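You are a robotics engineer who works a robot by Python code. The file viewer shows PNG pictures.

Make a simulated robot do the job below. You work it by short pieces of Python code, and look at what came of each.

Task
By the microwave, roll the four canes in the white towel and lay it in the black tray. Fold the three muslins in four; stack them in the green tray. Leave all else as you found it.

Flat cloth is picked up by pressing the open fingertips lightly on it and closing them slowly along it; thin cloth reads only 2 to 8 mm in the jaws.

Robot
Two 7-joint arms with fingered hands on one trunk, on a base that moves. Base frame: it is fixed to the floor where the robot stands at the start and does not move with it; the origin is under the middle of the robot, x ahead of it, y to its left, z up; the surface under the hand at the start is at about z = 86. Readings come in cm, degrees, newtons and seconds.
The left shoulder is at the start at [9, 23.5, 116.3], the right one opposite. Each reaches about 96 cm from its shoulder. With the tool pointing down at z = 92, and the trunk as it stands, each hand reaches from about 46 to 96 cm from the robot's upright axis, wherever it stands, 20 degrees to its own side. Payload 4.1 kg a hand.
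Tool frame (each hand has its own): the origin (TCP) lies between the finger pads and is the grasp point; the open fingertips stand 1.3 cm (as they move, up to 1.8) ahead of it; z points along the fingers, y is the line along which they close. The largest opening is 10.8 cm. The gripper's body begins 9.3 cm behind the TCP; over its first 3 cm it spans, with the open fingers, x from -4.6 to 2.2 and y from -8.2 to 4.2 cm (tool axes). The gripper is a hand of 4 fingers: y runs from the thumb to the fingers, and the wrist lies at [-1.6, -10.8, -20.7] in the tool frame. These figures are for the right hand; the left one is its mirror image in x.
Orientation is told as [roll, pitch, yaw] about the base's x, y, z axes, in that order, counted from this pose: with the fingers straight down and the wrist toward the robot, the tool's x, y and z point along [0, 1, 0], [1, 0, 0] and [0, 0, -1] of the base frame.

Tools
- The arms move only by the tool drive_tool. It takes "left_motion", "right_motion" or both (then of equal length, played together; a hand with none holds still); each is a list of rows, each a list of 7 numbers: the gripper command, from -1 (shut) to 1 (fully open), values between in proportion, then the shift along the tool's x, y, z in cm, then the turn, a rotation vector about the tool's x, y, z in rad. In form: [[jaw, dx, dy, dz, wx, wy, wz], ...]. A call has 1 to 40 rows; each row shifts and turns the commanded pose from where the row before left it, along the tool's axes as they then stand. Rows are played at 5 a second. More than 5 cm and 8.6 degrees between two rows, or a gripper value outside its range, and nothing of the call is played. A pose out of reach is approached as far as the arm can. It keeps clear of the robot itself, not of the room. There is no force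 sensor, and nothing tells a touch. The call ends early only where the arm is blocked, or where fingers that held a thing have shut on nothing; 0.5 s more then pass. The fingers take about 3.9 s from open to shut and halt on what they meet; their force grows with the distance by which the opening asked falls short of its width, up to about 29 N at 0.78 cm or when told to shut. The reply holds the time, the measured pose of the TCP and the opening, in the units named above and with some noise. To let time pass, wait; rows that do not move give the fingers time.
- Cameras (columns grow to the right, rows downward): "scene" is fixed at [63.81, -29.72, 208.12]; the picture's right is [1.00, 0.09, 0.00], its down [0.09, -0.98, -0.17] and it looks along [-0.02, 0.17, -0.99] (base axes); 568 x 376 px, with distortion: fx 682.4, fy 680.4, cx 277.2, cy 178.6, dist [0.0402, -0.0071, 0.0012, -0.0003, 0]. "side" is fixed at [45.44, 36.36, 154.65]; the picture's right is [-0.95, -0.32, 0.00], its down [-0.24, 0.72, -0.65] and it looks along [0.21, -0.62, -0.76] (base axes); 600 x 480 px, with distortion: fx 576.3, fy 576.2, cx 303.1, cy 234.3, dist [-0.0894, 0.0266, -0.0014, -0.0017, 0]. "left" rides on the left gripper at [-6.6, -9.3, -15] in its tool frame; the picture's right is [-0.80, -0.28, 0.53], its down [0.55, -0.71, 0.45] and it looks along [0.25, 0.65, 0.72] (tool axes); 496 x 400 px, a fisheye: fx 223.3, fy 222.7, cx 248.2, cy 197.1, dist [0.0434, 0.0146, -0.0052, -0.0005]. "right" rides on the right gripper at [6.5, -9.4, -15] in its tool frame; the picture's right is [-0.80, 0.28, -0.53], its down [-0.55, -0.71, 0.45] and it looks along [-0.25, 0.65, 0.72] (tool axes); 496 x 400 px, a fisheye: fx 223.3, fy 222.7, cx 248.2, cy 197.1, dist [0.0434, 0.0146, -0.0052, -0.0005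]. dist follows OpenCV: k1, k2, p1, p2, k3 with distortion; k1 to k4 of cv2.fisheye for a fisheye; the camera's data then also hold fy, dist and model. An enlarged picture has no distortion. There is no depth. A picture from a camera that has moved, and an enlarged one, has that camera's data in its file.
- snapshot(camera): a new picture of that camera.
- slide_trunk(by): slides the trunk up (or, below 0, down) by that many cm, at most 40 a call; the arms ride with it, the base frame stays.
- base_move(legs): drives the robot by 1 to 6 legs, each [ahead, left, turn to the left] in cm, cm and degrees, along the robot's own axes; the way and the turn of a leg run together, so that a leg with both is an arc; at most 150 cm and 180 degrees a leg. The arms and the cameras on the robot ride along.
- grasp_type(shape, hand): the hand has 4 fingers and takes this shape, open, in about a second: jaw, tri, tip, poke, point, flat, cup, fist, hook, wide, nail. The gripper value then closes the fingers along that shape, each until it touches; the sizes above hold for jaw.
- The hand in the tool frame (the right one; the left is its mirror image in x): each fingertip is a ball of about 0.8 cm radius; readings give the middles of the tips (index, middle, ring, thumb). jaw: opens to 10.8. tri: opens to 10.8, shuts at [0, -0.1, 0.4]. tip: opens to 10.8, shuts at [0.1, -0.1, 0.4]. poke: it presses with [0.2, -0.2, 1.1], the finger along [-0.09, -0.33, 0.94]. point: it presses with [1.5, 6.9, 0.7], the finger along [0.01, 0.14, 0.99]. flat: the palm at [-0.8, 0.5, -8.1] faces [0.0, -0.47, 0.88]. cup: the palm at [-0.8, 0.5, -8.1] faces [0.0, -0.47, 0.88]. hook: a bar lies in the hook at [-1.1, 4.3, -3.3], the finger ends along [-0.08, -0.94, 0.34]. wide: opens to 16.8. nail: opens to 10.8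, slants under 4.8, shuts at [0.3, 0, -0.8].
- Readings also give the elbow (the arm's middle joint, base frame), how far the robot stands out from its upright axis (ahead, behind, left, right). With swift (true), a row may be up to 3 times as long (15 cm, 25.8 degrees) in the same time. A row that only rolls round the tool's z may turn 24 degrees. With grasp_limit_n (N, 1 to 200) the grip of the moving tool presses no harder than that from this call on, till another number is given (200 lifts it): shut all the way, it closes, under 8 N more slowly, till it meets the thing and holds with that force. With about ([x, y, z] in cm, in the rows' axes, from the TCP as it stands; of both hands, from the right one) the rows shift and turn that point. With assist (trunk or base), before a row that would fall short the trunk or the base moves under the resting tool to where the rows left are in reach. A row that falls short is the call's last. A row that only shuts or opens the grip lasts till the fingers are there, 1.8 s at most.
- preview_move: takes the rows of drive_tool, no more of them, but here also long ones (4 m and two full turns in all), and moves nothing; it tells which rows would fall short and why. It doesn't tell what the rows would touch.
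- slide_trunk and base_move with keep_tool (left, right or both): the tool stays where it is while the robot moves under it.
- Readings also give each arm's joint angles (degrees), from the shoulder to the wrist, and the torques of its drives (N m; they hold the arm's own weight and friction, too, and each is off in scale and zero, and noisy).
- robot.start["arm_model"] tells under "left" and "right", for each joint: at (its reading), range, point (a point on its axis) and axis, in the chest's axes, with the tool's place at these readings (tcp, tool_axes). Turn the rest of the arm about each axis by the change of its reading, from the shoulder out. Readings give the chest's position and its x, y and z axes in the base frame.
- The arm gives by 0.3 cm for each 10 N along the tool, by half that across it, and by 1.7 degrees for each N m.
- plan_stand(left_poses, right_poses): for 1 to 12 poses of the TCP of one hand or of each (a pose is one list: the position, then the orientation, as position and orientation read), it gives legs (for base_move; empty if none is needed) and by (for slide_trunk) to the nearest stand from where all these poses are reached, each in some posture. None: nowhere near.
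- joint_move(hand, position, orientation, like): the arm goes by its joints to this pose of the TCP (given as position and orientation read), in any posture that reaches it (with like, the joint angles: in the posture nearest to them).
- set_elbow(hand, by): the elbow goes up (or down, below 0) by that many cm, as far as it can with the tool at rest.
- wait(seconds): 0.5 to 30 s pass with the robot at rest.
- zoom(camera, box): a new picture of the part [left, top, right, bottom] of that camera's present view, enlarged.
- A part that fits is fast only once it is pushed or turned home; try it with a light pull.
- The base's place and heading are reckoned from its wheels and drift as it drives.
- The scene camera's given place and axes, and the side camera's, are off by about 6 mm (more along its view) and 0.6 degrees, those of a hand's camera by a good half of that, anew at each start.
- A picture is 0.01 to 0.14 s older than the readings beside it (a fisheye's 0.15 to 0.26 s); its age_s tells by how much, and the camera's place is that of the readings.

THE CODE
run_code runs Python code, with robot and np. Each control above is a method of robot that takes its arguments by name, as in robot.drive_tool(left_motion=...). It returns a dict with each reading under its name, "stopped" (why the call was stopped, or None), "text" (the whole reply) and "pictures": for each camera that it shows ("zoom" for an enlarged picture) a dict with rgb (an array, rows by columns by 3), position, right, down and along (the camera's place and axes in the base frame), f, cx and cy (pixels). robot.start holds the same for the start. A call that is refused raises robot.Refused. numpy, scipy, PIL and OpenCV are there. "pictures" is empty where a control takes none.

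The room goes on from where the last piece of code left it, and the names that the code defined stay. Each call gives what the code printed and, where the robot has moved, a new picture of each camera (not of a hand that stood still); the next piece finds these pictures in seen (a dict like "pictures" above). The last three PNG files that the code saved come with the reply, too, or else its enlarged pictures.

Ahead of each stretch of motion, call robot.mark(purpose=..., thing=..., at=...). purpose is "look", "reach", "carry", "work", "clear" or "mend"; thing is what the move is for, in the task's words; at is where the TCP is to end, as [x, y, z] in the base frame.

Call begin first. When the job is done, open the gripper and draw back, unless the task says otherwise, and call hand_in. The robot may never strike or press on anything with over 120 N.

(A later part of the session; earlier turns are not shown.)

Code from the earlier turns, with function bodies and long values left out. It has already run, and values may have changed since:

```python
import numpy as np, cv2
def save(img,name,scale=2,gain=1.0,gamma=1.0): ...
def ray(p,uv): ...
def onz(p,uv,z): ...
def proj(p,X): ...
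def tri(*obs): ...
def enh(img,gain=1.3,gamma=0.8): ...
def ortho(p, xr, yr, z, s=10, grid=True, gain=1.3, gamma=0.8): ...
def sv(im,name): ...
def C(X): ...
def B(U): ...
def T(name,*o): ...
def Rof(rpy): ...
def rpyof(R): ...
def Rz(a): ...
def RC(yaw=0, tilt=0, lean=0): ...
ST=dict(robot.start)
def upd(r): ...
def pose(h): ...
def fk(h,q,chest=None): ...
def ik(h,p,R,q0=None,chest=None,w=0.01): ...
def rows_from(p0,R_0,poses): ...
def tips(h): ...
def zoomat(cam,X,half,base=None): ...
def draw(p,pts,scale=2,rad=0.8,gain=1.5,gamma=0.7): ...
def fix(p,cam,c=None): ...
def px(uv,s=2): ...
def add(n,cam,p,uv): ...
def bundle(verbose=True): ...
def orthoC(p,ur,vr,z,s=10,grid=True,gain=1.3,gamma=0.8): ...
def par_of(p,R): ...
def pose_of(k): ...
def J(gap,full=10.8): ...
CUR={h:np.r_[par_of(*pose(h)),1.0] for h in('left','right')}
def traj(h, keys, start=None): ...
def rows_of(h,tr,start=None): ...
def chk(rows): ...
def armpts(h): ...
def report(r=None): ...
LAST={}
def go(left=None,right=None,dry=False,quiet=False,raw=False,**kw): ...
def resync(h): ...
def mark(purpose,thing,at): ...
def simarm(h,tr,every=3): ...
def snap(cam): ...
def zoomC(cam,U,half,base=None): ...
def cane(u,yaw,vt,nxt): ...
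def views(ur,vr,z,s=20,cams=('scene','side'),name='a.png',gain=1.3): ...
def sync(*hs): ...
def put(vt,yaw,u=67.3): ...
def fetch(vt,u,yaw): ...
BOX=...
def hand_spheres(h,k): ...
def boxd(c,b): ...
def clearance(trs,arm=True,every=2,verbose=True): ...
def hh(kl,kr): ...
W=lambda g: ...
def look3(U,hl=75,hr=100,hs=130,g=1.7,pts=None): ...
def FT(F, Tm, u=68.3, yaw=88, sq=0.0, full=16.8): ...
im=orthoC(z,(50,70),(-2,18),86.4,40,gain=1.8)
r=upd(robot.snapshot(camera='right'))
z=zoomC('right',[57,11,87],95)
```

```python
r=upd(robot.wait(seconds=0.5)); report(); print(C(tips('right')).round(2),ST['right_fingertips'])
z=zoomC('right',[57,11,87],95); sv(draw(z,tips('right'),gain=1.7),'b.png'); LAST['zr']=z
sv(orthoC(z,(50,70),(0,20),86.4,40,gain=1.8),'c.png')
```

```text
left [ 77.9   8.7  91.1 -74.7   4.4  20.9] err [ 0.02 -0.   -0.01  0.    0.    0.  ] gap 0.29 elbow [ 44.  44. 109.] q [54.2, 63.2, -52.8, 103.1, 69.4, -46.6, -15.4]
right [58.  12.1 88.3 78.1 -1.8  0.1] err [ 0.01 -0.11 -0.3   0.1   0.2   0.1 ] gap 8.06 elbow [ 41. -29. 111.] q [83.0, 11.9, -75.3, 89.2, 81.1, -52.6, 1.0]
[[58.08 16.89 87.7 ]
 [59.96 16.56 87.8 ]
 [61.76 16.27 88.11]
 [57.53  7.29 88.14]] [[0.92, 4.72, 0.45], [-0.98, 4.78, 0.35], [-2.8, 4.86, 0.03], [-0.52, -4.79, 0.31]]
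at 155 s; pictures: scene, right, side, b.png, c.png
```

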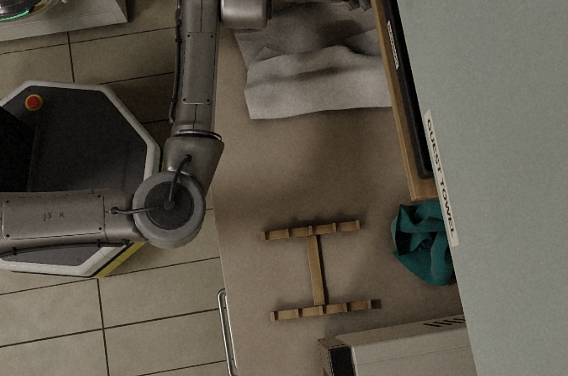

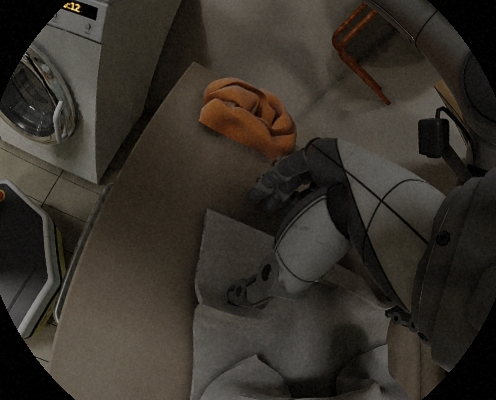

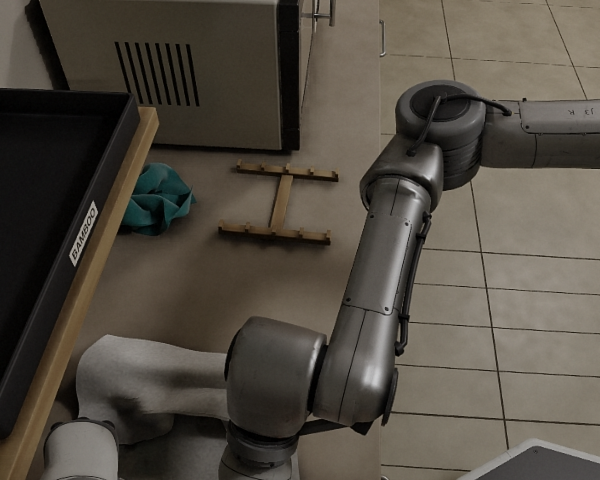

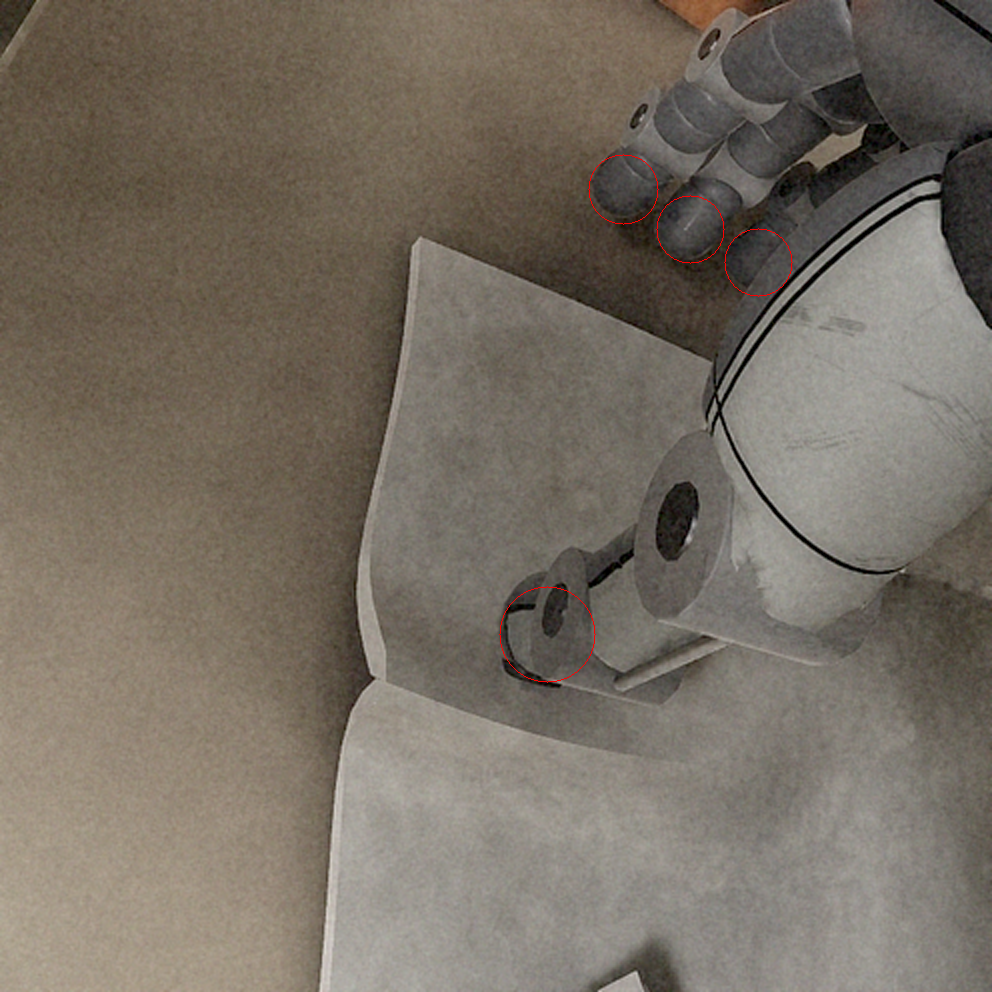

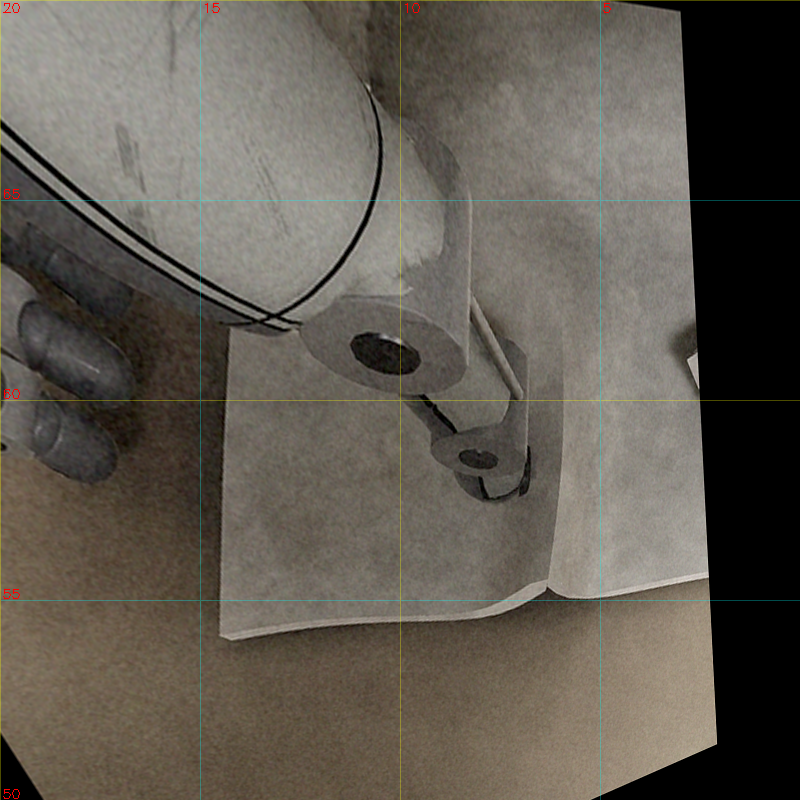

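```python
sync('right'); CUR['right'][6]=J(8)
mark('mend','white towel',[57.3,7.6,87.2])
try:
    go(right=[(3,[58.0,11.4,87.1,78,-1.5,0]),(1,[])],quiet=True)
    print(C(tips('right')).round(2))
    n=18; tr=[]
    for i in range(1,n+1):
        g=8*(1-i/n); s=(8-g)/2*0.92
        tr.append([58.0-0.2*s,11.4-0.98*s,87.1+0.1*(i/n)**3,78,-1.5-0.5*i/n,0,J(g)])
    tr+= [tr[-1]]*2
    go(right=tr,raw=True,grasp_limit_n=200)
except Exception as e: print(e)
print(C(tips('right')).round(2),ST['right_fingertips'])
z=zoomC('right',[57,8,88],95); sv(draw(z,tips('right'),gain=1.7),'b.png'); LAST['zr']=z
```

```text
[[58.06 16.29 86.8 ]
 [59.9  15.98 86.82]
 [61.73 15.67 87.21]
 [57.52  6.78 87.25]]
t 160.5 wall 39.7 stopped None
left [ 77.9   8.7  91.1 -74.7   4.4  20.9] err [-0.   -0.02  0.01  0.    0.    0.  ] gap 0.29 elbow [ 44.  44. 109.] q [54.1, 63.1, -52.8, 103.1, 69.4, -46.5, -15.4]
right [57.3  7.9 87.4 78.1 -2.1 -0.4] err [-0.    0.11  0.16  0.1  -0.1  -0.4 ] gap 0.7 elbow [ 40. -33. 111.] q [81.1, 17.7, -76.7, 95.4, 79.8, -51.8, 1.4]
[[56.26  9.1  86.86]
 [58.38  9.1  86.8 ]
 [59.97  8.08 87.19]
 [57.01  7.41 87.38]] [[1.23, 0.98, 0.46], [-0.85, 1.42, 0.51], [-2.61, 0.74, 0.16], [0.14, -0.53, 0.0]]
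at 160 s; pictures: scene, right, side, b.png
```

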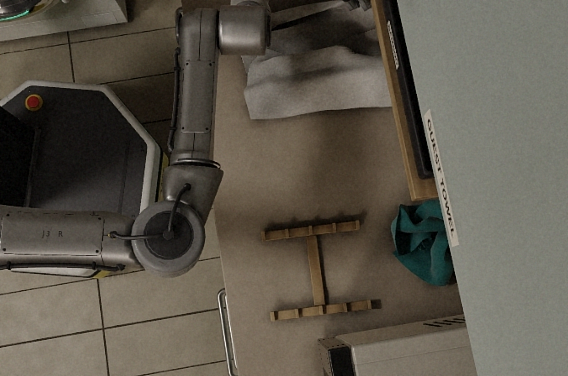

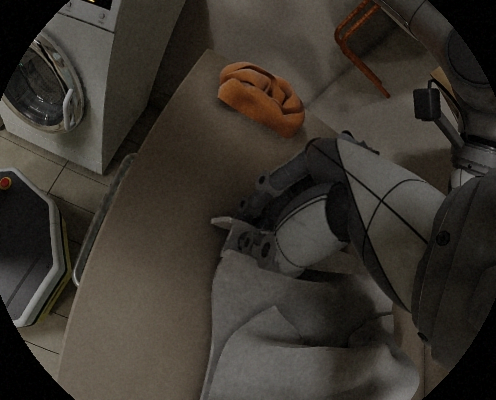

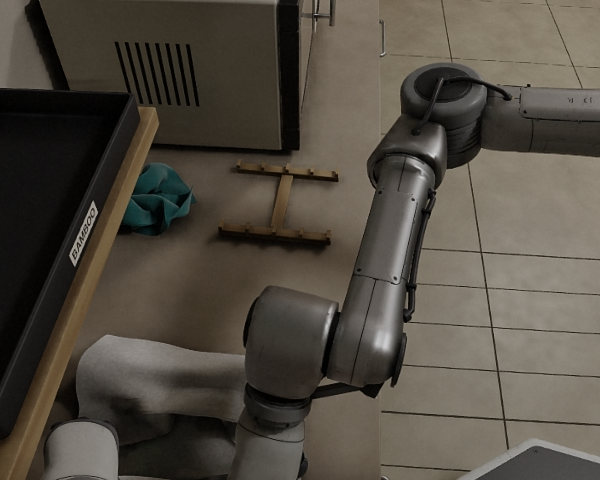

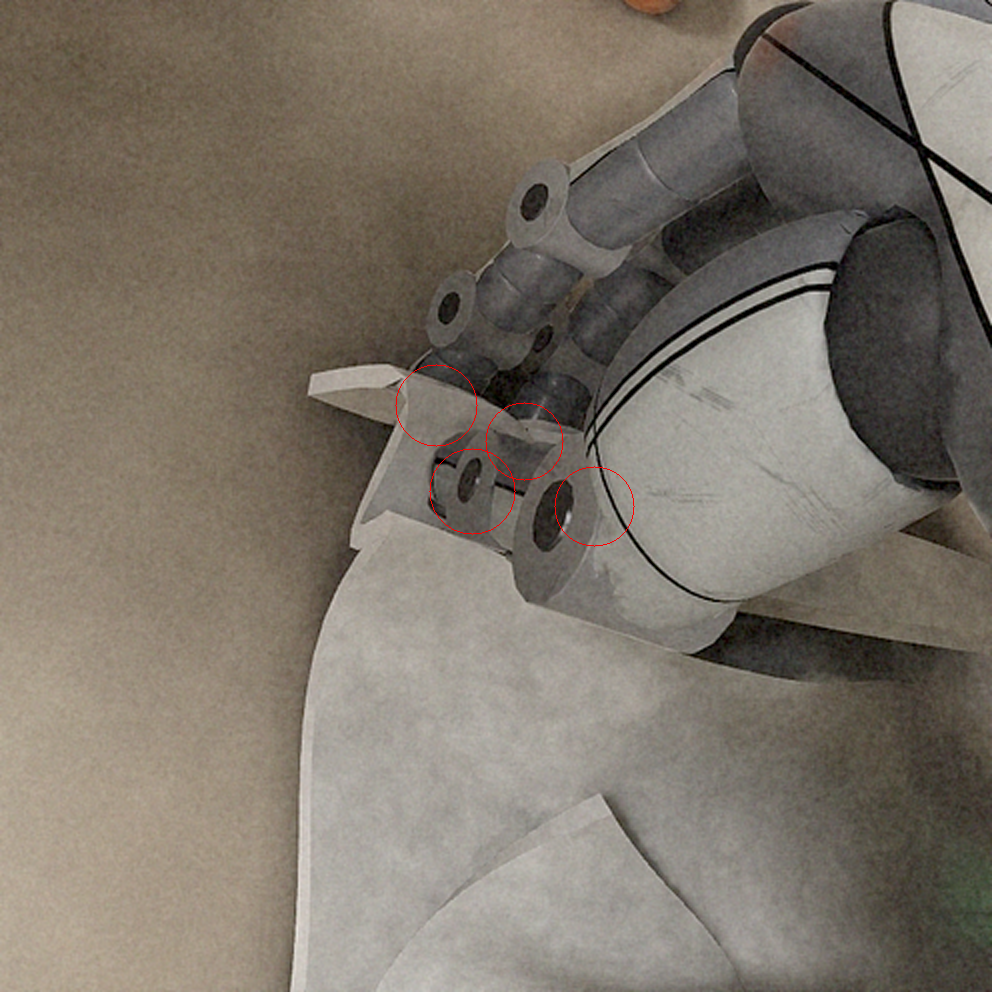

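```python
sync('right'); CUR['right'][6]=-1
Lk=[(3,[77.6,8.2,91.8,-75,4,21]),(5,[75.3,3.3,96.5,-75,3,22]),(5,[72.6,-3,100.3,-75,0,22]),(6,[72.2,-9.5,104.5,-75,-3,22]),(6,[72.6,-16,101,-75,-6,22]),(6,[76.5,-21,93.5,-75,-8,22]),(4,[77.8,-22,89.5,-75,-8,22])]
Rk=[(3,[57.1,7.3,91.0,77,0,0]),(5,[55.2,2.5,95.8,75,3,0]),(5,[52.8,-3.3,99.6,73,6,0]),(6,[52.4,-9.5,103.8,72,10,0]),(6,[52.8,-16,100.5,72,14,0]),(6,[56.2,-21,93.2,72,18,0]),(4,[57.3,-22,89.3,72,20,0])]
tl_,tr_=traj('left',Lk),traj('right',Rk); clearance({'left':tl_,'right':tr_},every=1)
t=robot.preview_move(left_motion=rows_of('left',tl_),right_motion=rows_of('right',tr_))['text']; print(t)
print(BOX)
```

```text
close: {('left', 'shelf'): (0.4, 29, 1), ('left', 'btray'): (1.7, 34, 9), ('left', 'gtray'): (2.4, 0, 9)} hands (3.4, 13, (np.int64(10), np.int64(0)))
every row is in reach
left fingertips at the last pose, as now bent (base frame): [[80.7, -4.0, 88.6], [82.3, -3.3, 89.2], [83.4, -2.1, 90.4], [80.5, -2.3, 89.3]]
right fingertips at the last pose, as now bent (base frame): [[59.5, -6.6, 89.1], [61.8, -6.4, 89.1], [63.5, -7.3, 89.2], [60.5, -8.2, 89.0]]
{'shelf': ([77.1, -32.5, 107.4], [104, 38, 109.9]), 'btray': ([77.6, -30.5, 109.9], [100, 10, 113.9]), 'gtray': ([77.6, 12, 109.9], [100, 36, 113.9]), 'mw': ([61, -100, 86], [100, -50.8, 115.2]), 'cab': ([68, -100, 146], [104, 38, 220]), 'wall': ([103, -200, 0], [120, 200, 250]), 'counter': ([46, -200, 80], [104, 36.6, 85.9]), 'orange': ([49, 24, 86], [64, 37, 91]), 'grey': ([69, 23, 86], [88, 37, 91]), 'teal': ([76, -47, 86], [93, -30, 91])}
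at 160 s; pictures: scene, side
```

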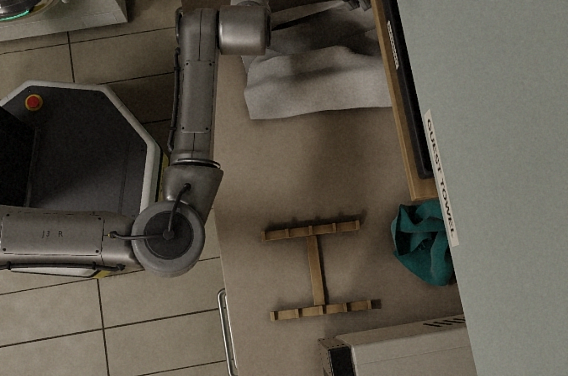

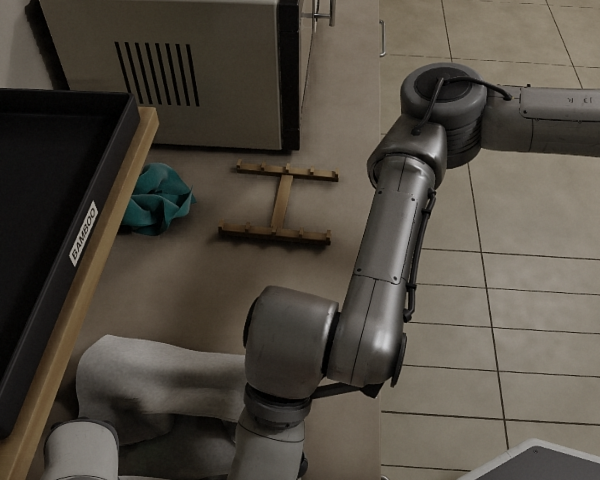

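```python
mark('work','white towel',[52.8,-3.3,99.6])
go(left=Lk[:3],right=Rk[:3])
views((46,90),(-30,15),87.5,14,name='a.png')
z=zoomC('left',[68,-3,90],130); sv(draw(z,tips('left'),gain=1.8),'b.png')
z=zoomC('right',[62,-5,89],140); sv(draw(z,tips('right'),gain=1.8),'c.png')
```

```text
t 163.6 wall 30.9 stopped None
left [ 7.260e+01 -3.000e+00  1.003e+02 -7.500e+01  1.000e-01  2.190e+01] err [ 0.   -0.01  0.   -0.    0.1  -0.1 ] gap 0.29 elbow [ 49.  36. 112.] q [67.5, 54.4, -54.5, 110.4, 63.0, -64.3, 2.2]
right [52.8 -3.3 99.4 72.8  6.1  0.3] err [-0.04 -0.03 -0.15 -0.2   0.1   0.3 ] gap 0.19 elbow [ 35. -47. 116.] q [80.0, 41.2, -65.8, 119.7, 84.4, -52.0, 9.1]
at 164 s; pictures: scene, right, left, side, a.png, b.png, c.png
```

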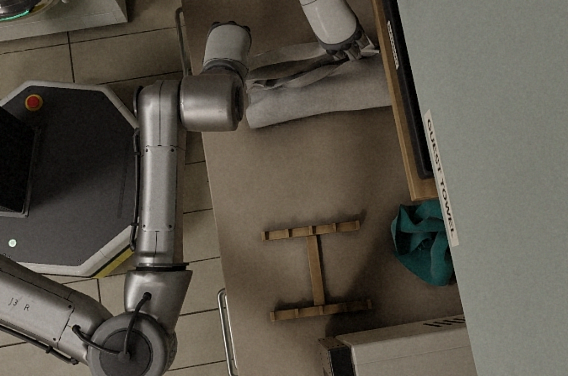

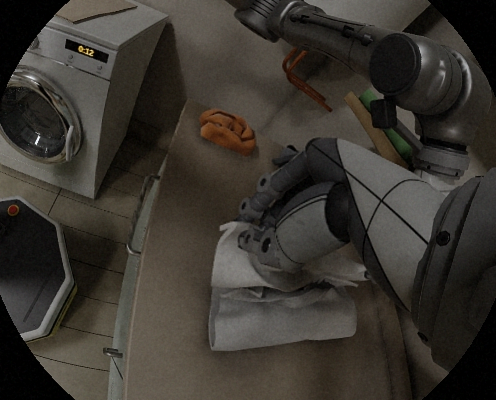

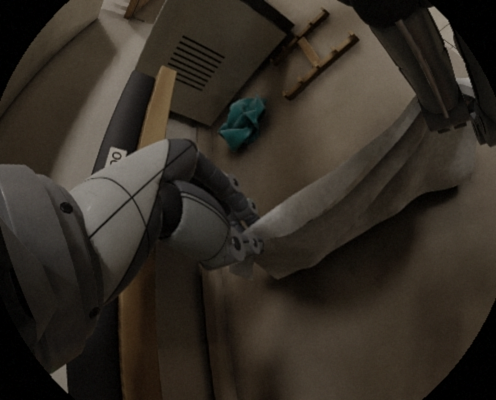

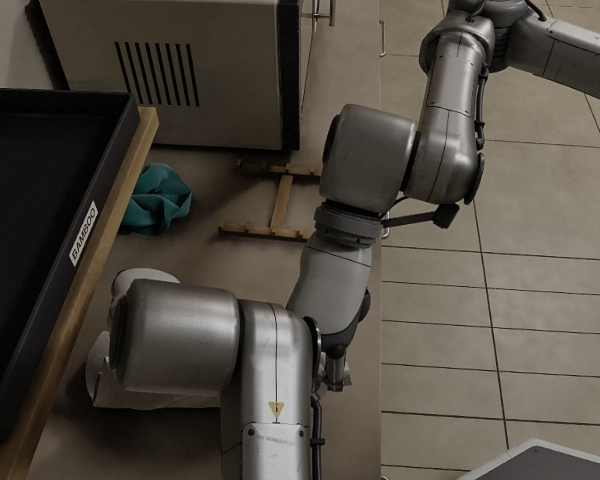

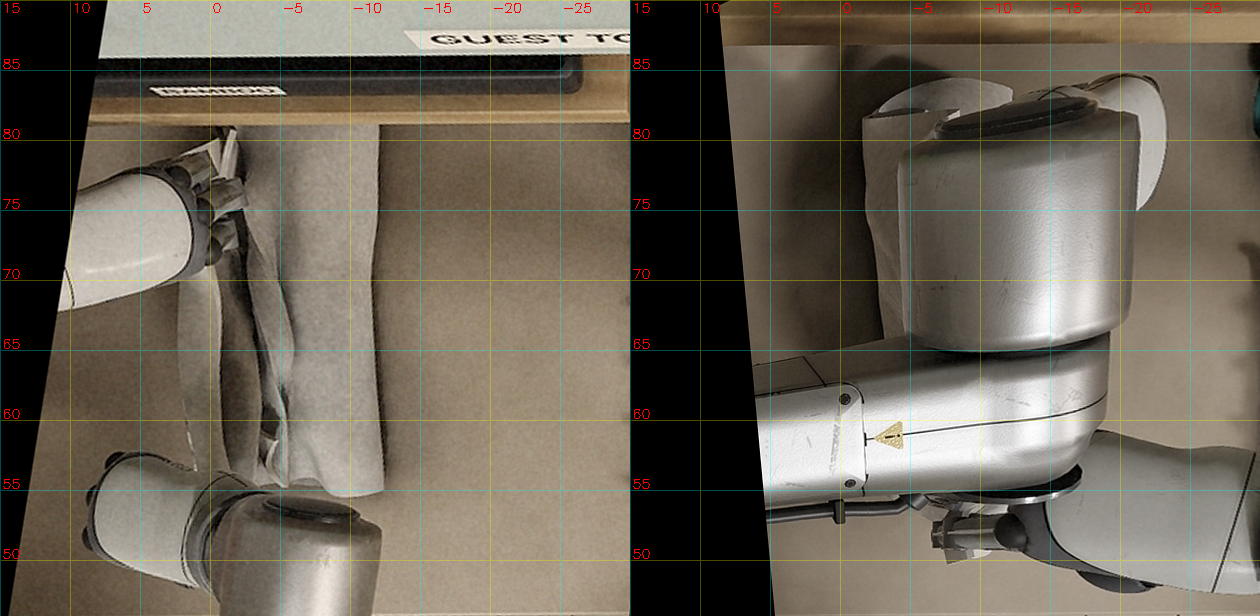

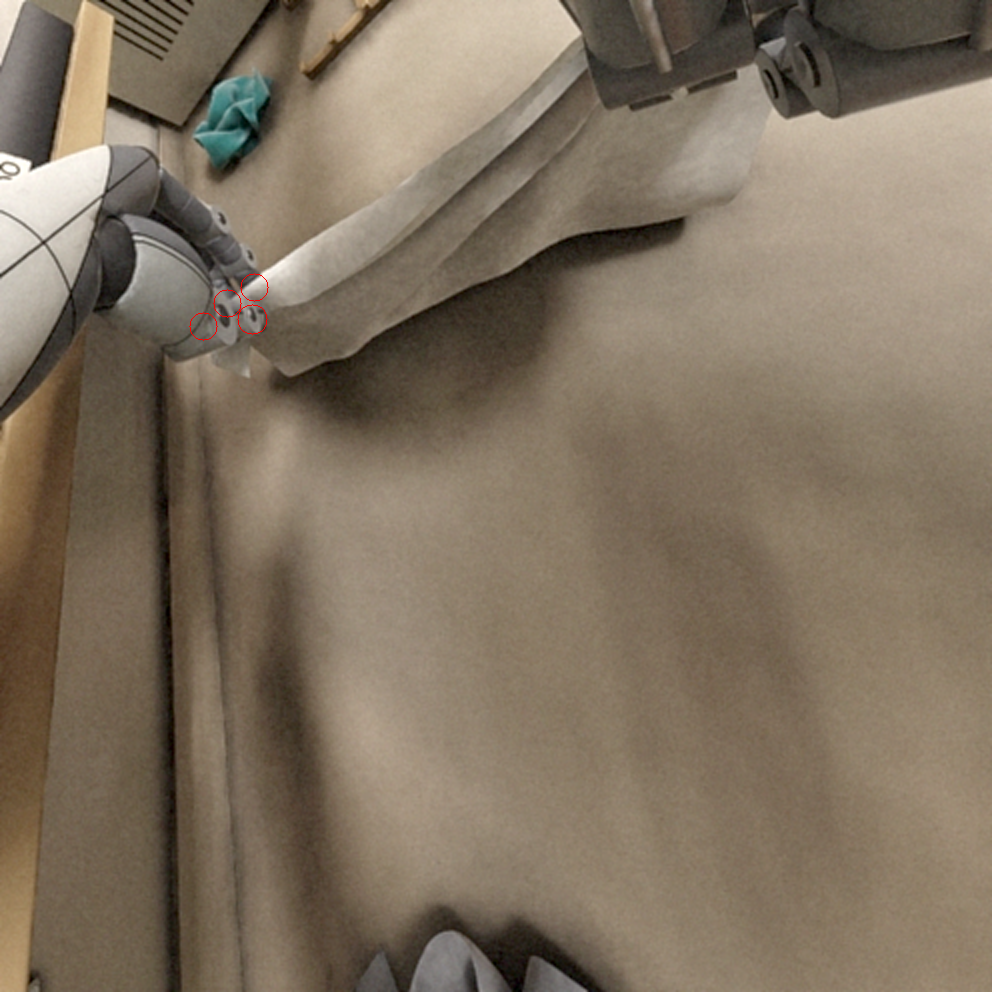

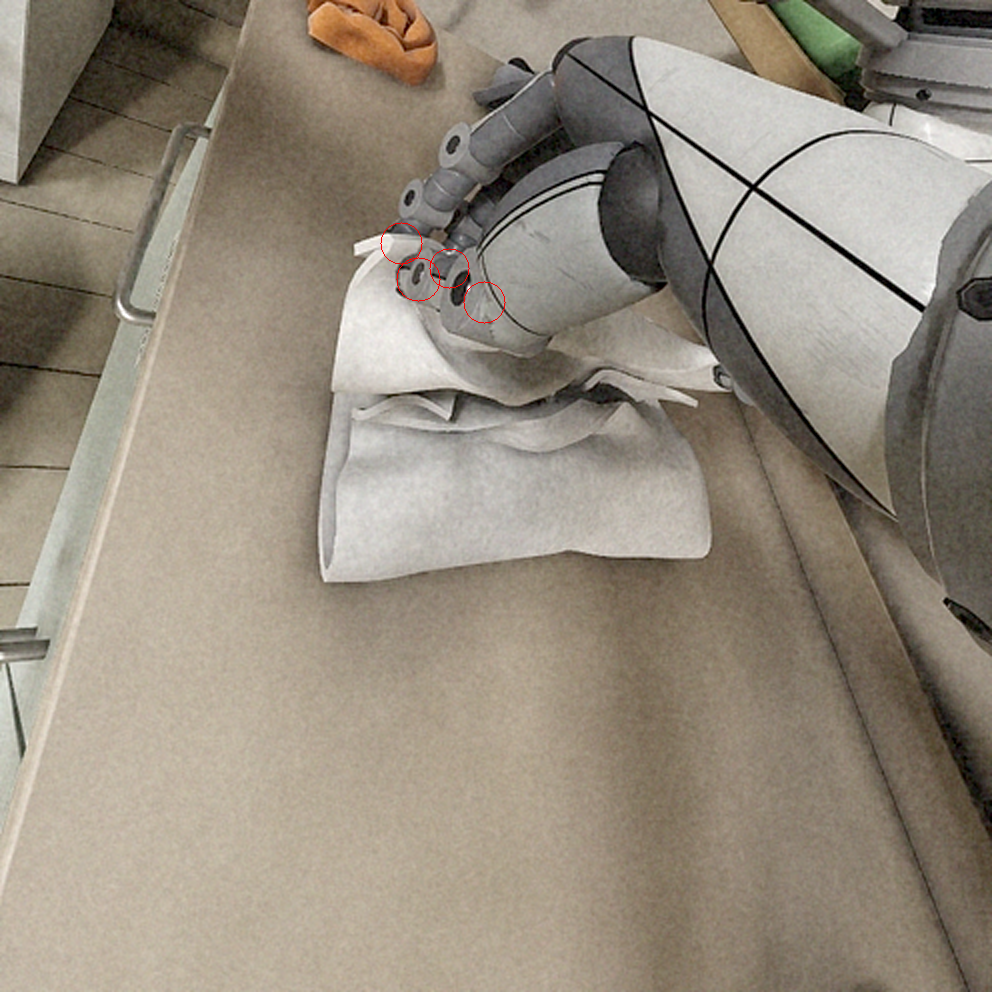

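```python
z=zoomC('right',[64,-6,89],80); sv(draw(z,[],gain=1.5),'c.png'); LAST['zr']=z
z=zoomC('scene',[66,-5,89],85); sv(draw(z,[],gain=1.5),'a.png')
z=zoomC('side',[81,-3,89],60); sv(draw(z,[],gain=1.8),'b.png')
```

```text
at 164 s; pictures: c.png, a.png, b.png
```

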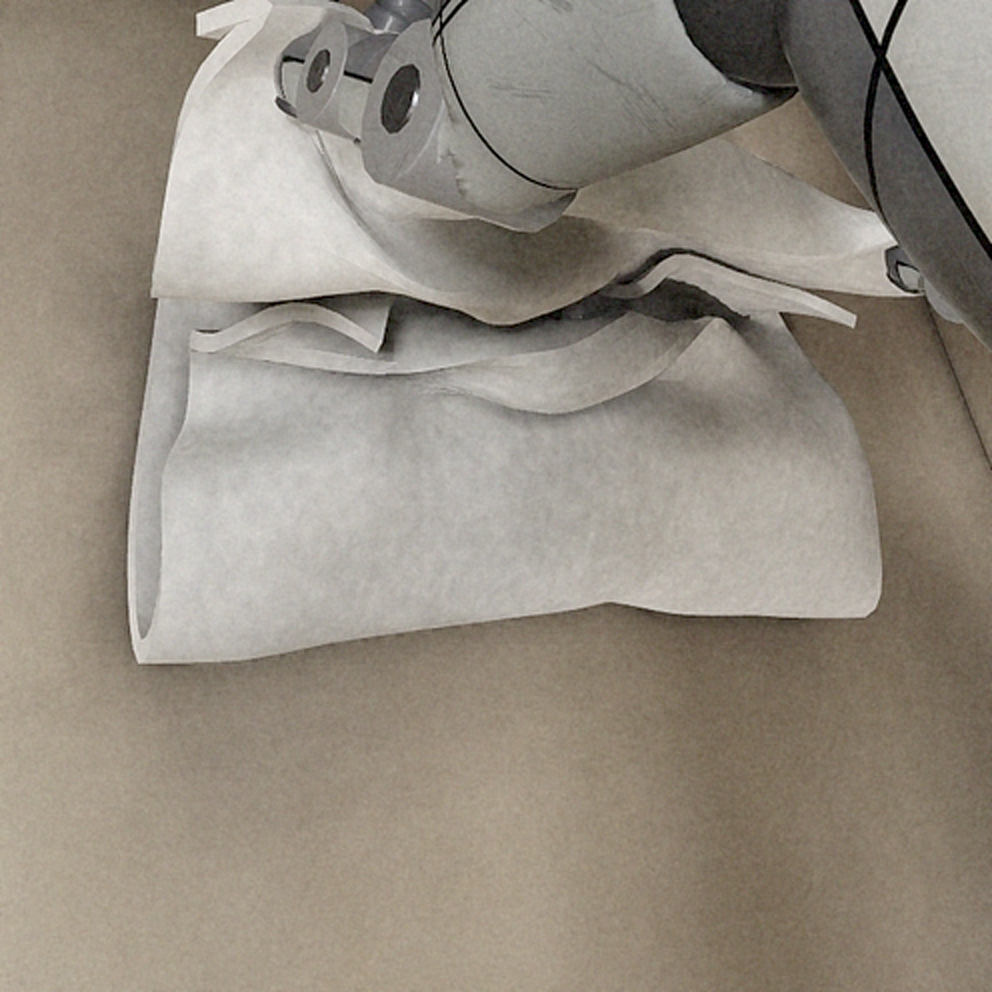

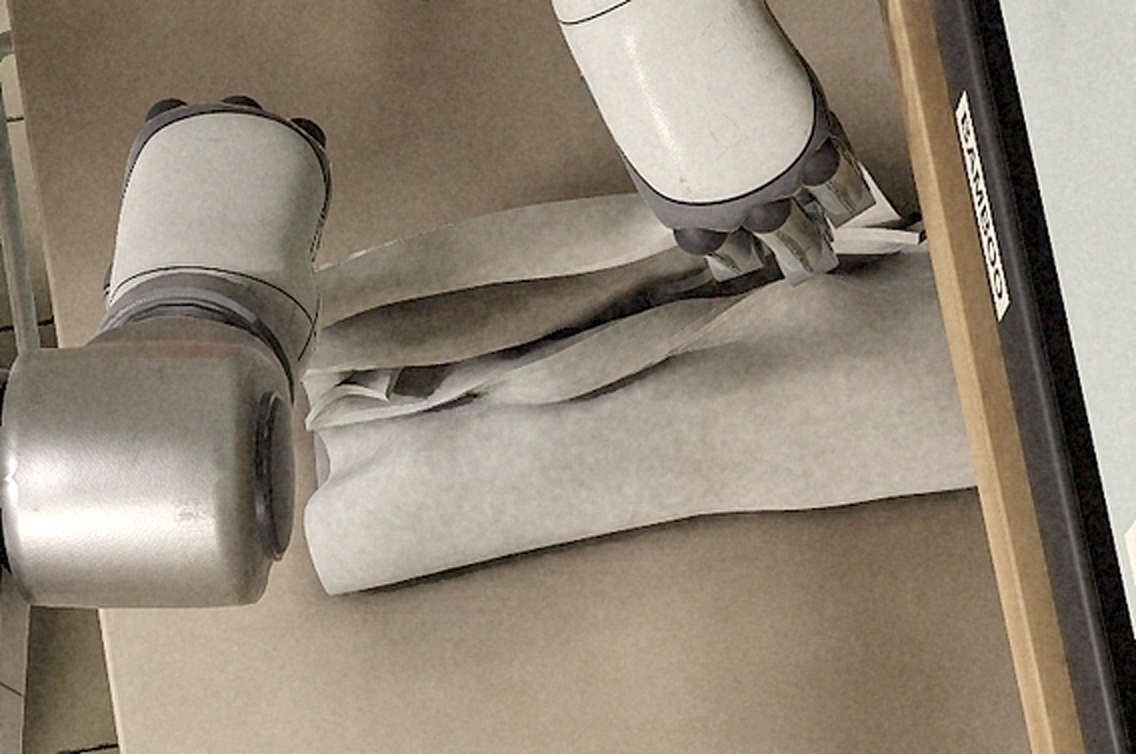

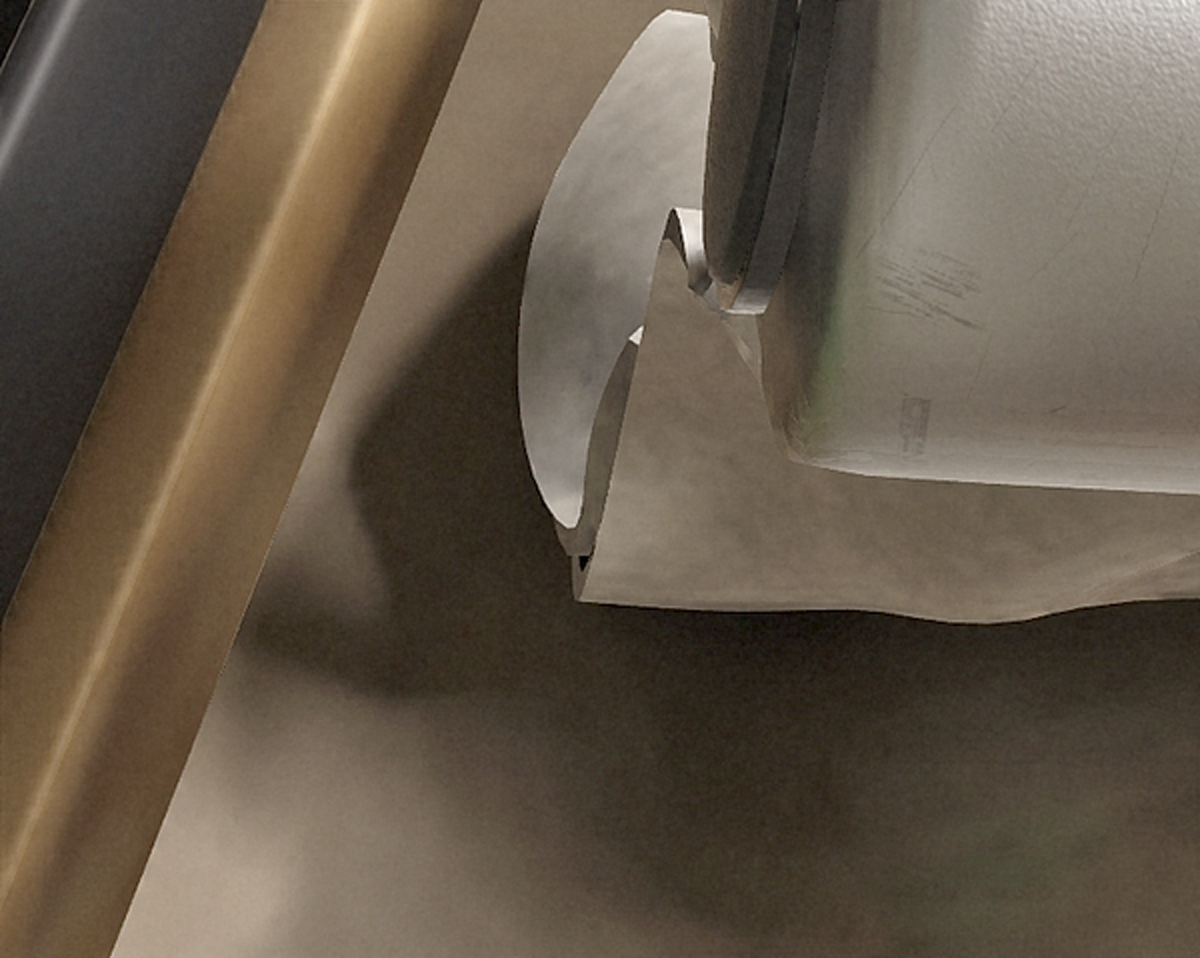

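```python
Lk=[(9,[71.8,-7.5,107.3,-75,-2,22])]
Rk=[(9,[52.0,-7.5,106.3,72,8,0])]
tl_,tr_=traj('left',Lk),traj('right',Rk); clearance({'left':tl_,'right':tr_},every=1)
t=robot.preview_move(left_motion=rows_of('left',tl_),right_motion=rows_of('right',tr_))['text']; print(t); assert 'every row' in t
mark('work','white towel',[52,-7.5,106.3])
go(left=Lk,right=Rk)
z=zoomC('right',[64,-9,89],75); sv(draw(z,[],gain=1.5),'c.png'); LAST['zr']=z
z=zoomC('scene',[66,-8,89],85); sv(draw(z,[],gain=1.5),'a.png')
views((46,90),(-30,15),87.5,14,name='b.png')
```

```text
close: {('left', 'shelf'): (2.8, 0, 0), ('left', 'btray'): (3.3, 0, 0)} hands (3.4, 0, (np.int64(10), np.int64(0)))
every row is in reach
left fingertips at the last pose, as now bent (base frame): [[71.4, 8.5, 106.6], [73.0, 9.3, 107.2], [74.1, 10.6, 108.2], [71.2, 10.3, 107.0]]
right fingertips at the last pose, as now bent (base frame): [[51.2, 6.2, 105.8], [53.4, 6.1, 105.9], [55.0, 5.2, 106.2], [52.1, 4.9, 106.0]]
t 166.9 wall 31.1 stopped None
left [ 71.8  -7.5 107.3 -74.9  -2.   21.9] err [-0.03  0.03 -0.03  0.1  -0.   -0.1 ] gap 0.29 elbow [ 51.  31. 117.] q [77.4, 49.5, -54.0, 106.4, 68.0, -72.4, 3.9]
right [ 52.   -7.5 106.2  72.    7.8   0.2] err [-0.02 -0.02 -0.13  0.   -0.2   0.2 ] gap 0.19 elbow [ 32. -50. 119.] q [82.4, 48.8, -58.8, 121.9, 94.7, -54.7, 6.0]
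at 168 s; pictures: scene, right, left, side, c.png, a.png, b.png
```

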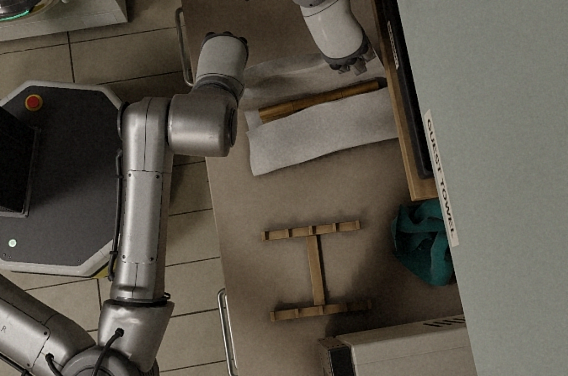

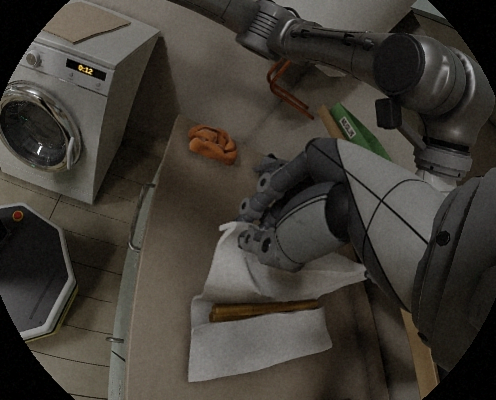

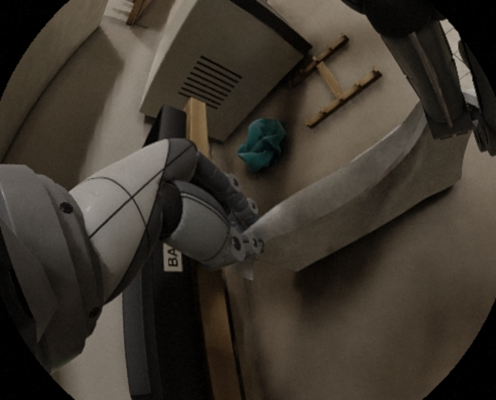

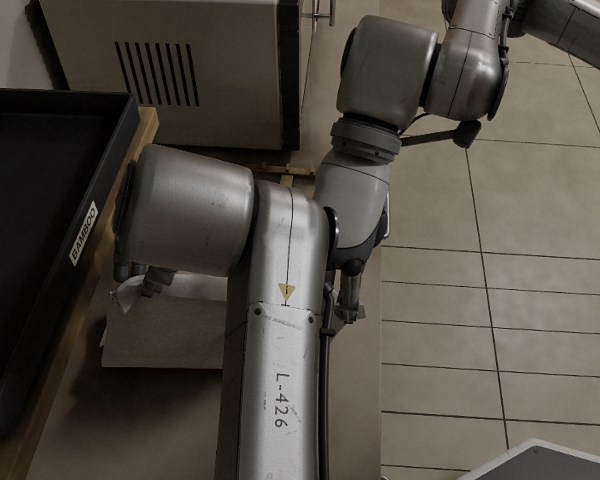

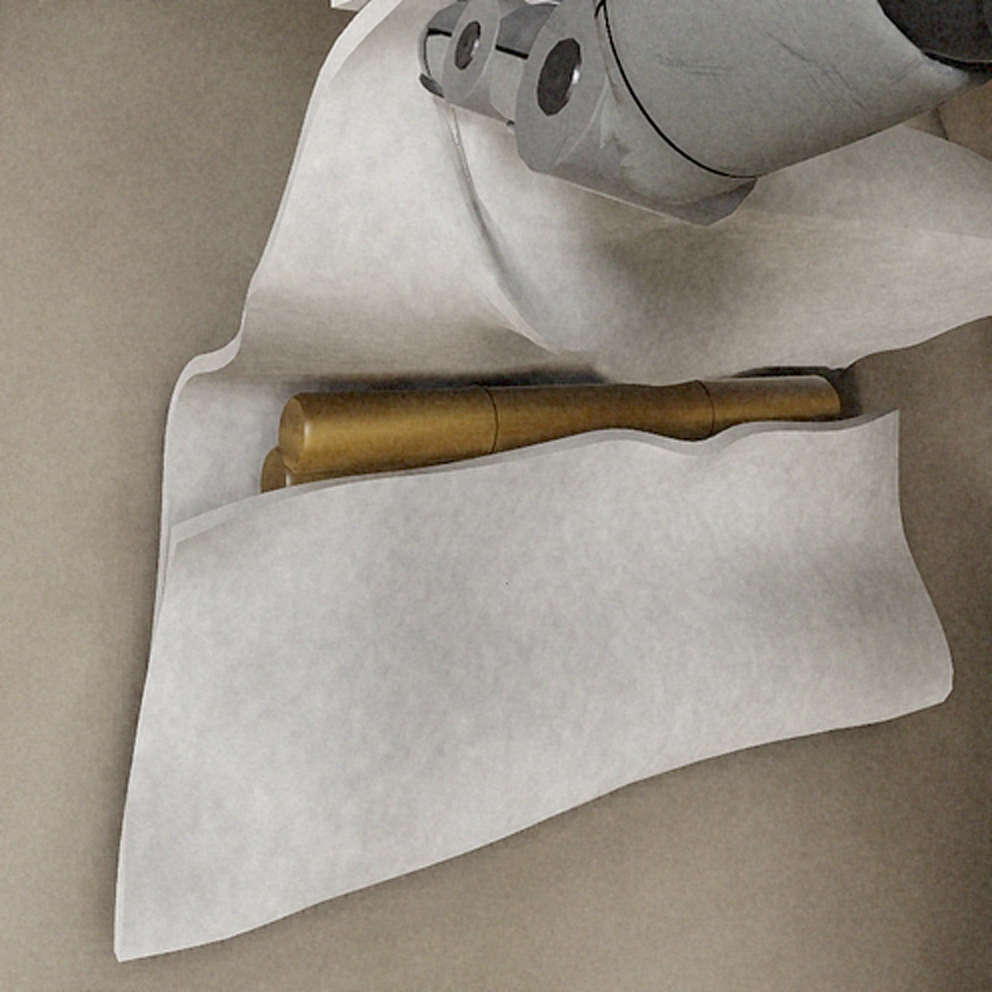

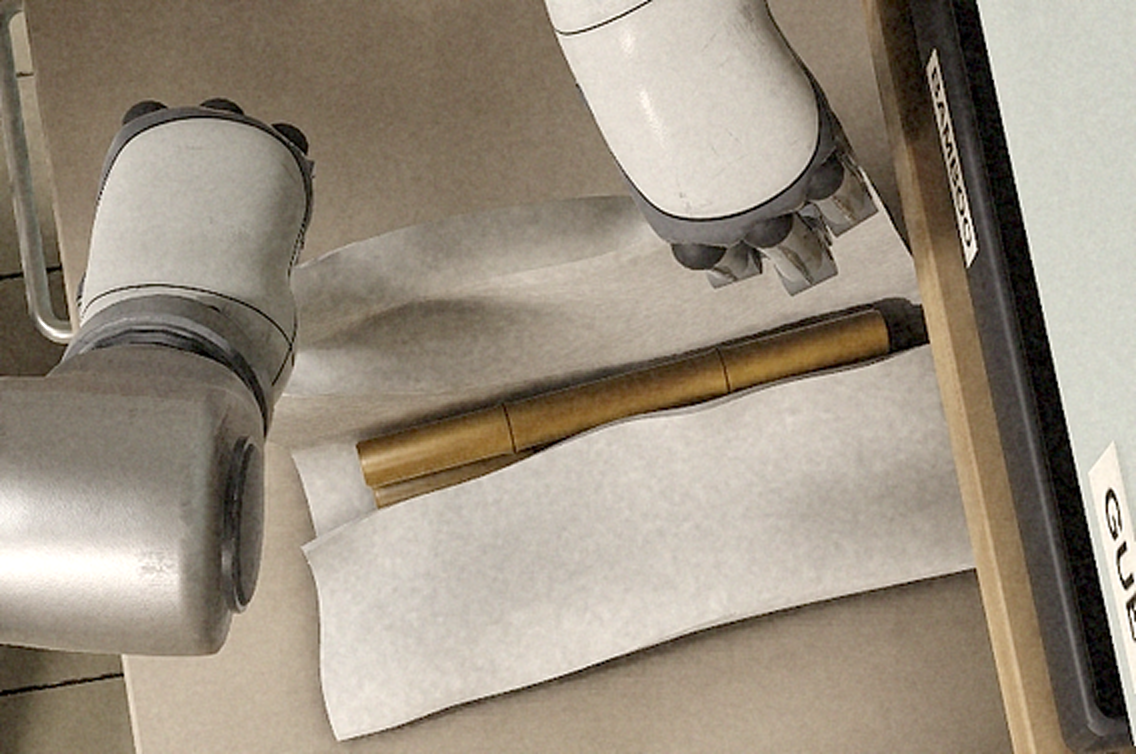

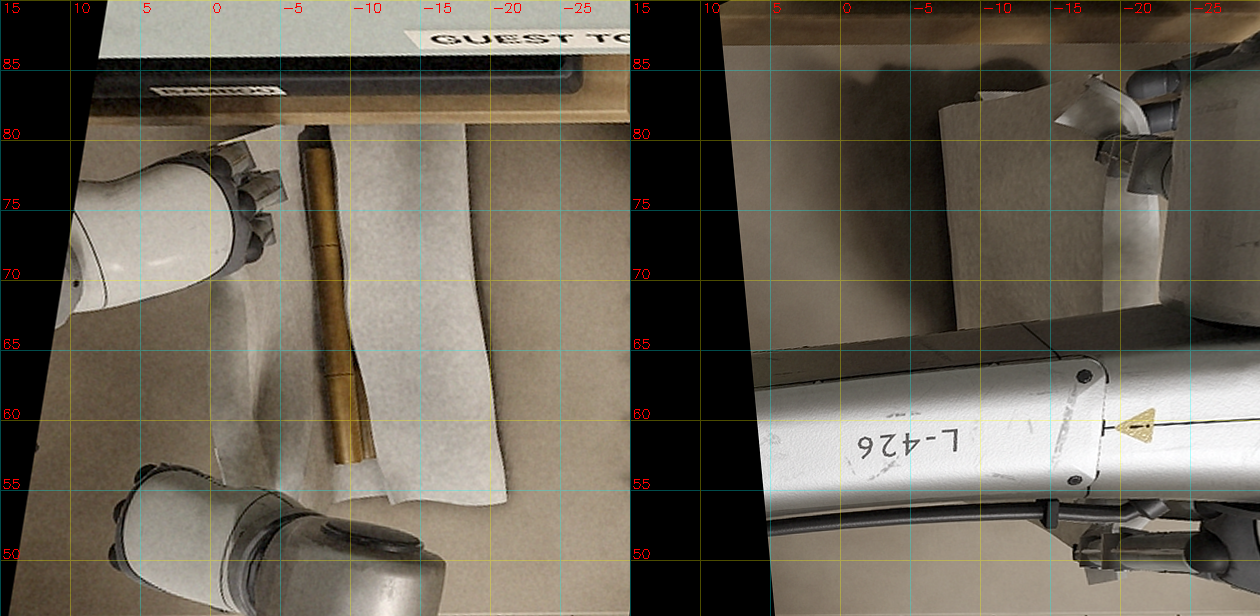

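```python
zr=zoomC('right',[58,-13,88],45); sv(draw(zr,[],gain=1.5),'c.png')
zs=zoomC('scene',[62,-13,88],50); sv(draw(zs,[],gain=1.4),'a.png')
z3=zoomC('right',[68,-13,88],75); 
g=cv2.cvtColor(z3['rgb'],cv2.COLOR_RGB2GRAY).astype(np.float32); g=cv2.GaussianBlur(g,(0,0),4); lo,hi=np.percentile(g[250:330,120:400],[1,99]); 
sv(cv2.resize(np.dstack([np.clip((g-lo)/(hi-lo)*255,0,255).astype(np.uint8)]*3),None,fx=2,fy=2),'b.png')
print(C(zr['position']))
```

```text
[ 41.99 -16.31 119.71]
at 168 s; pictures: c.png, a.png, b.png
```

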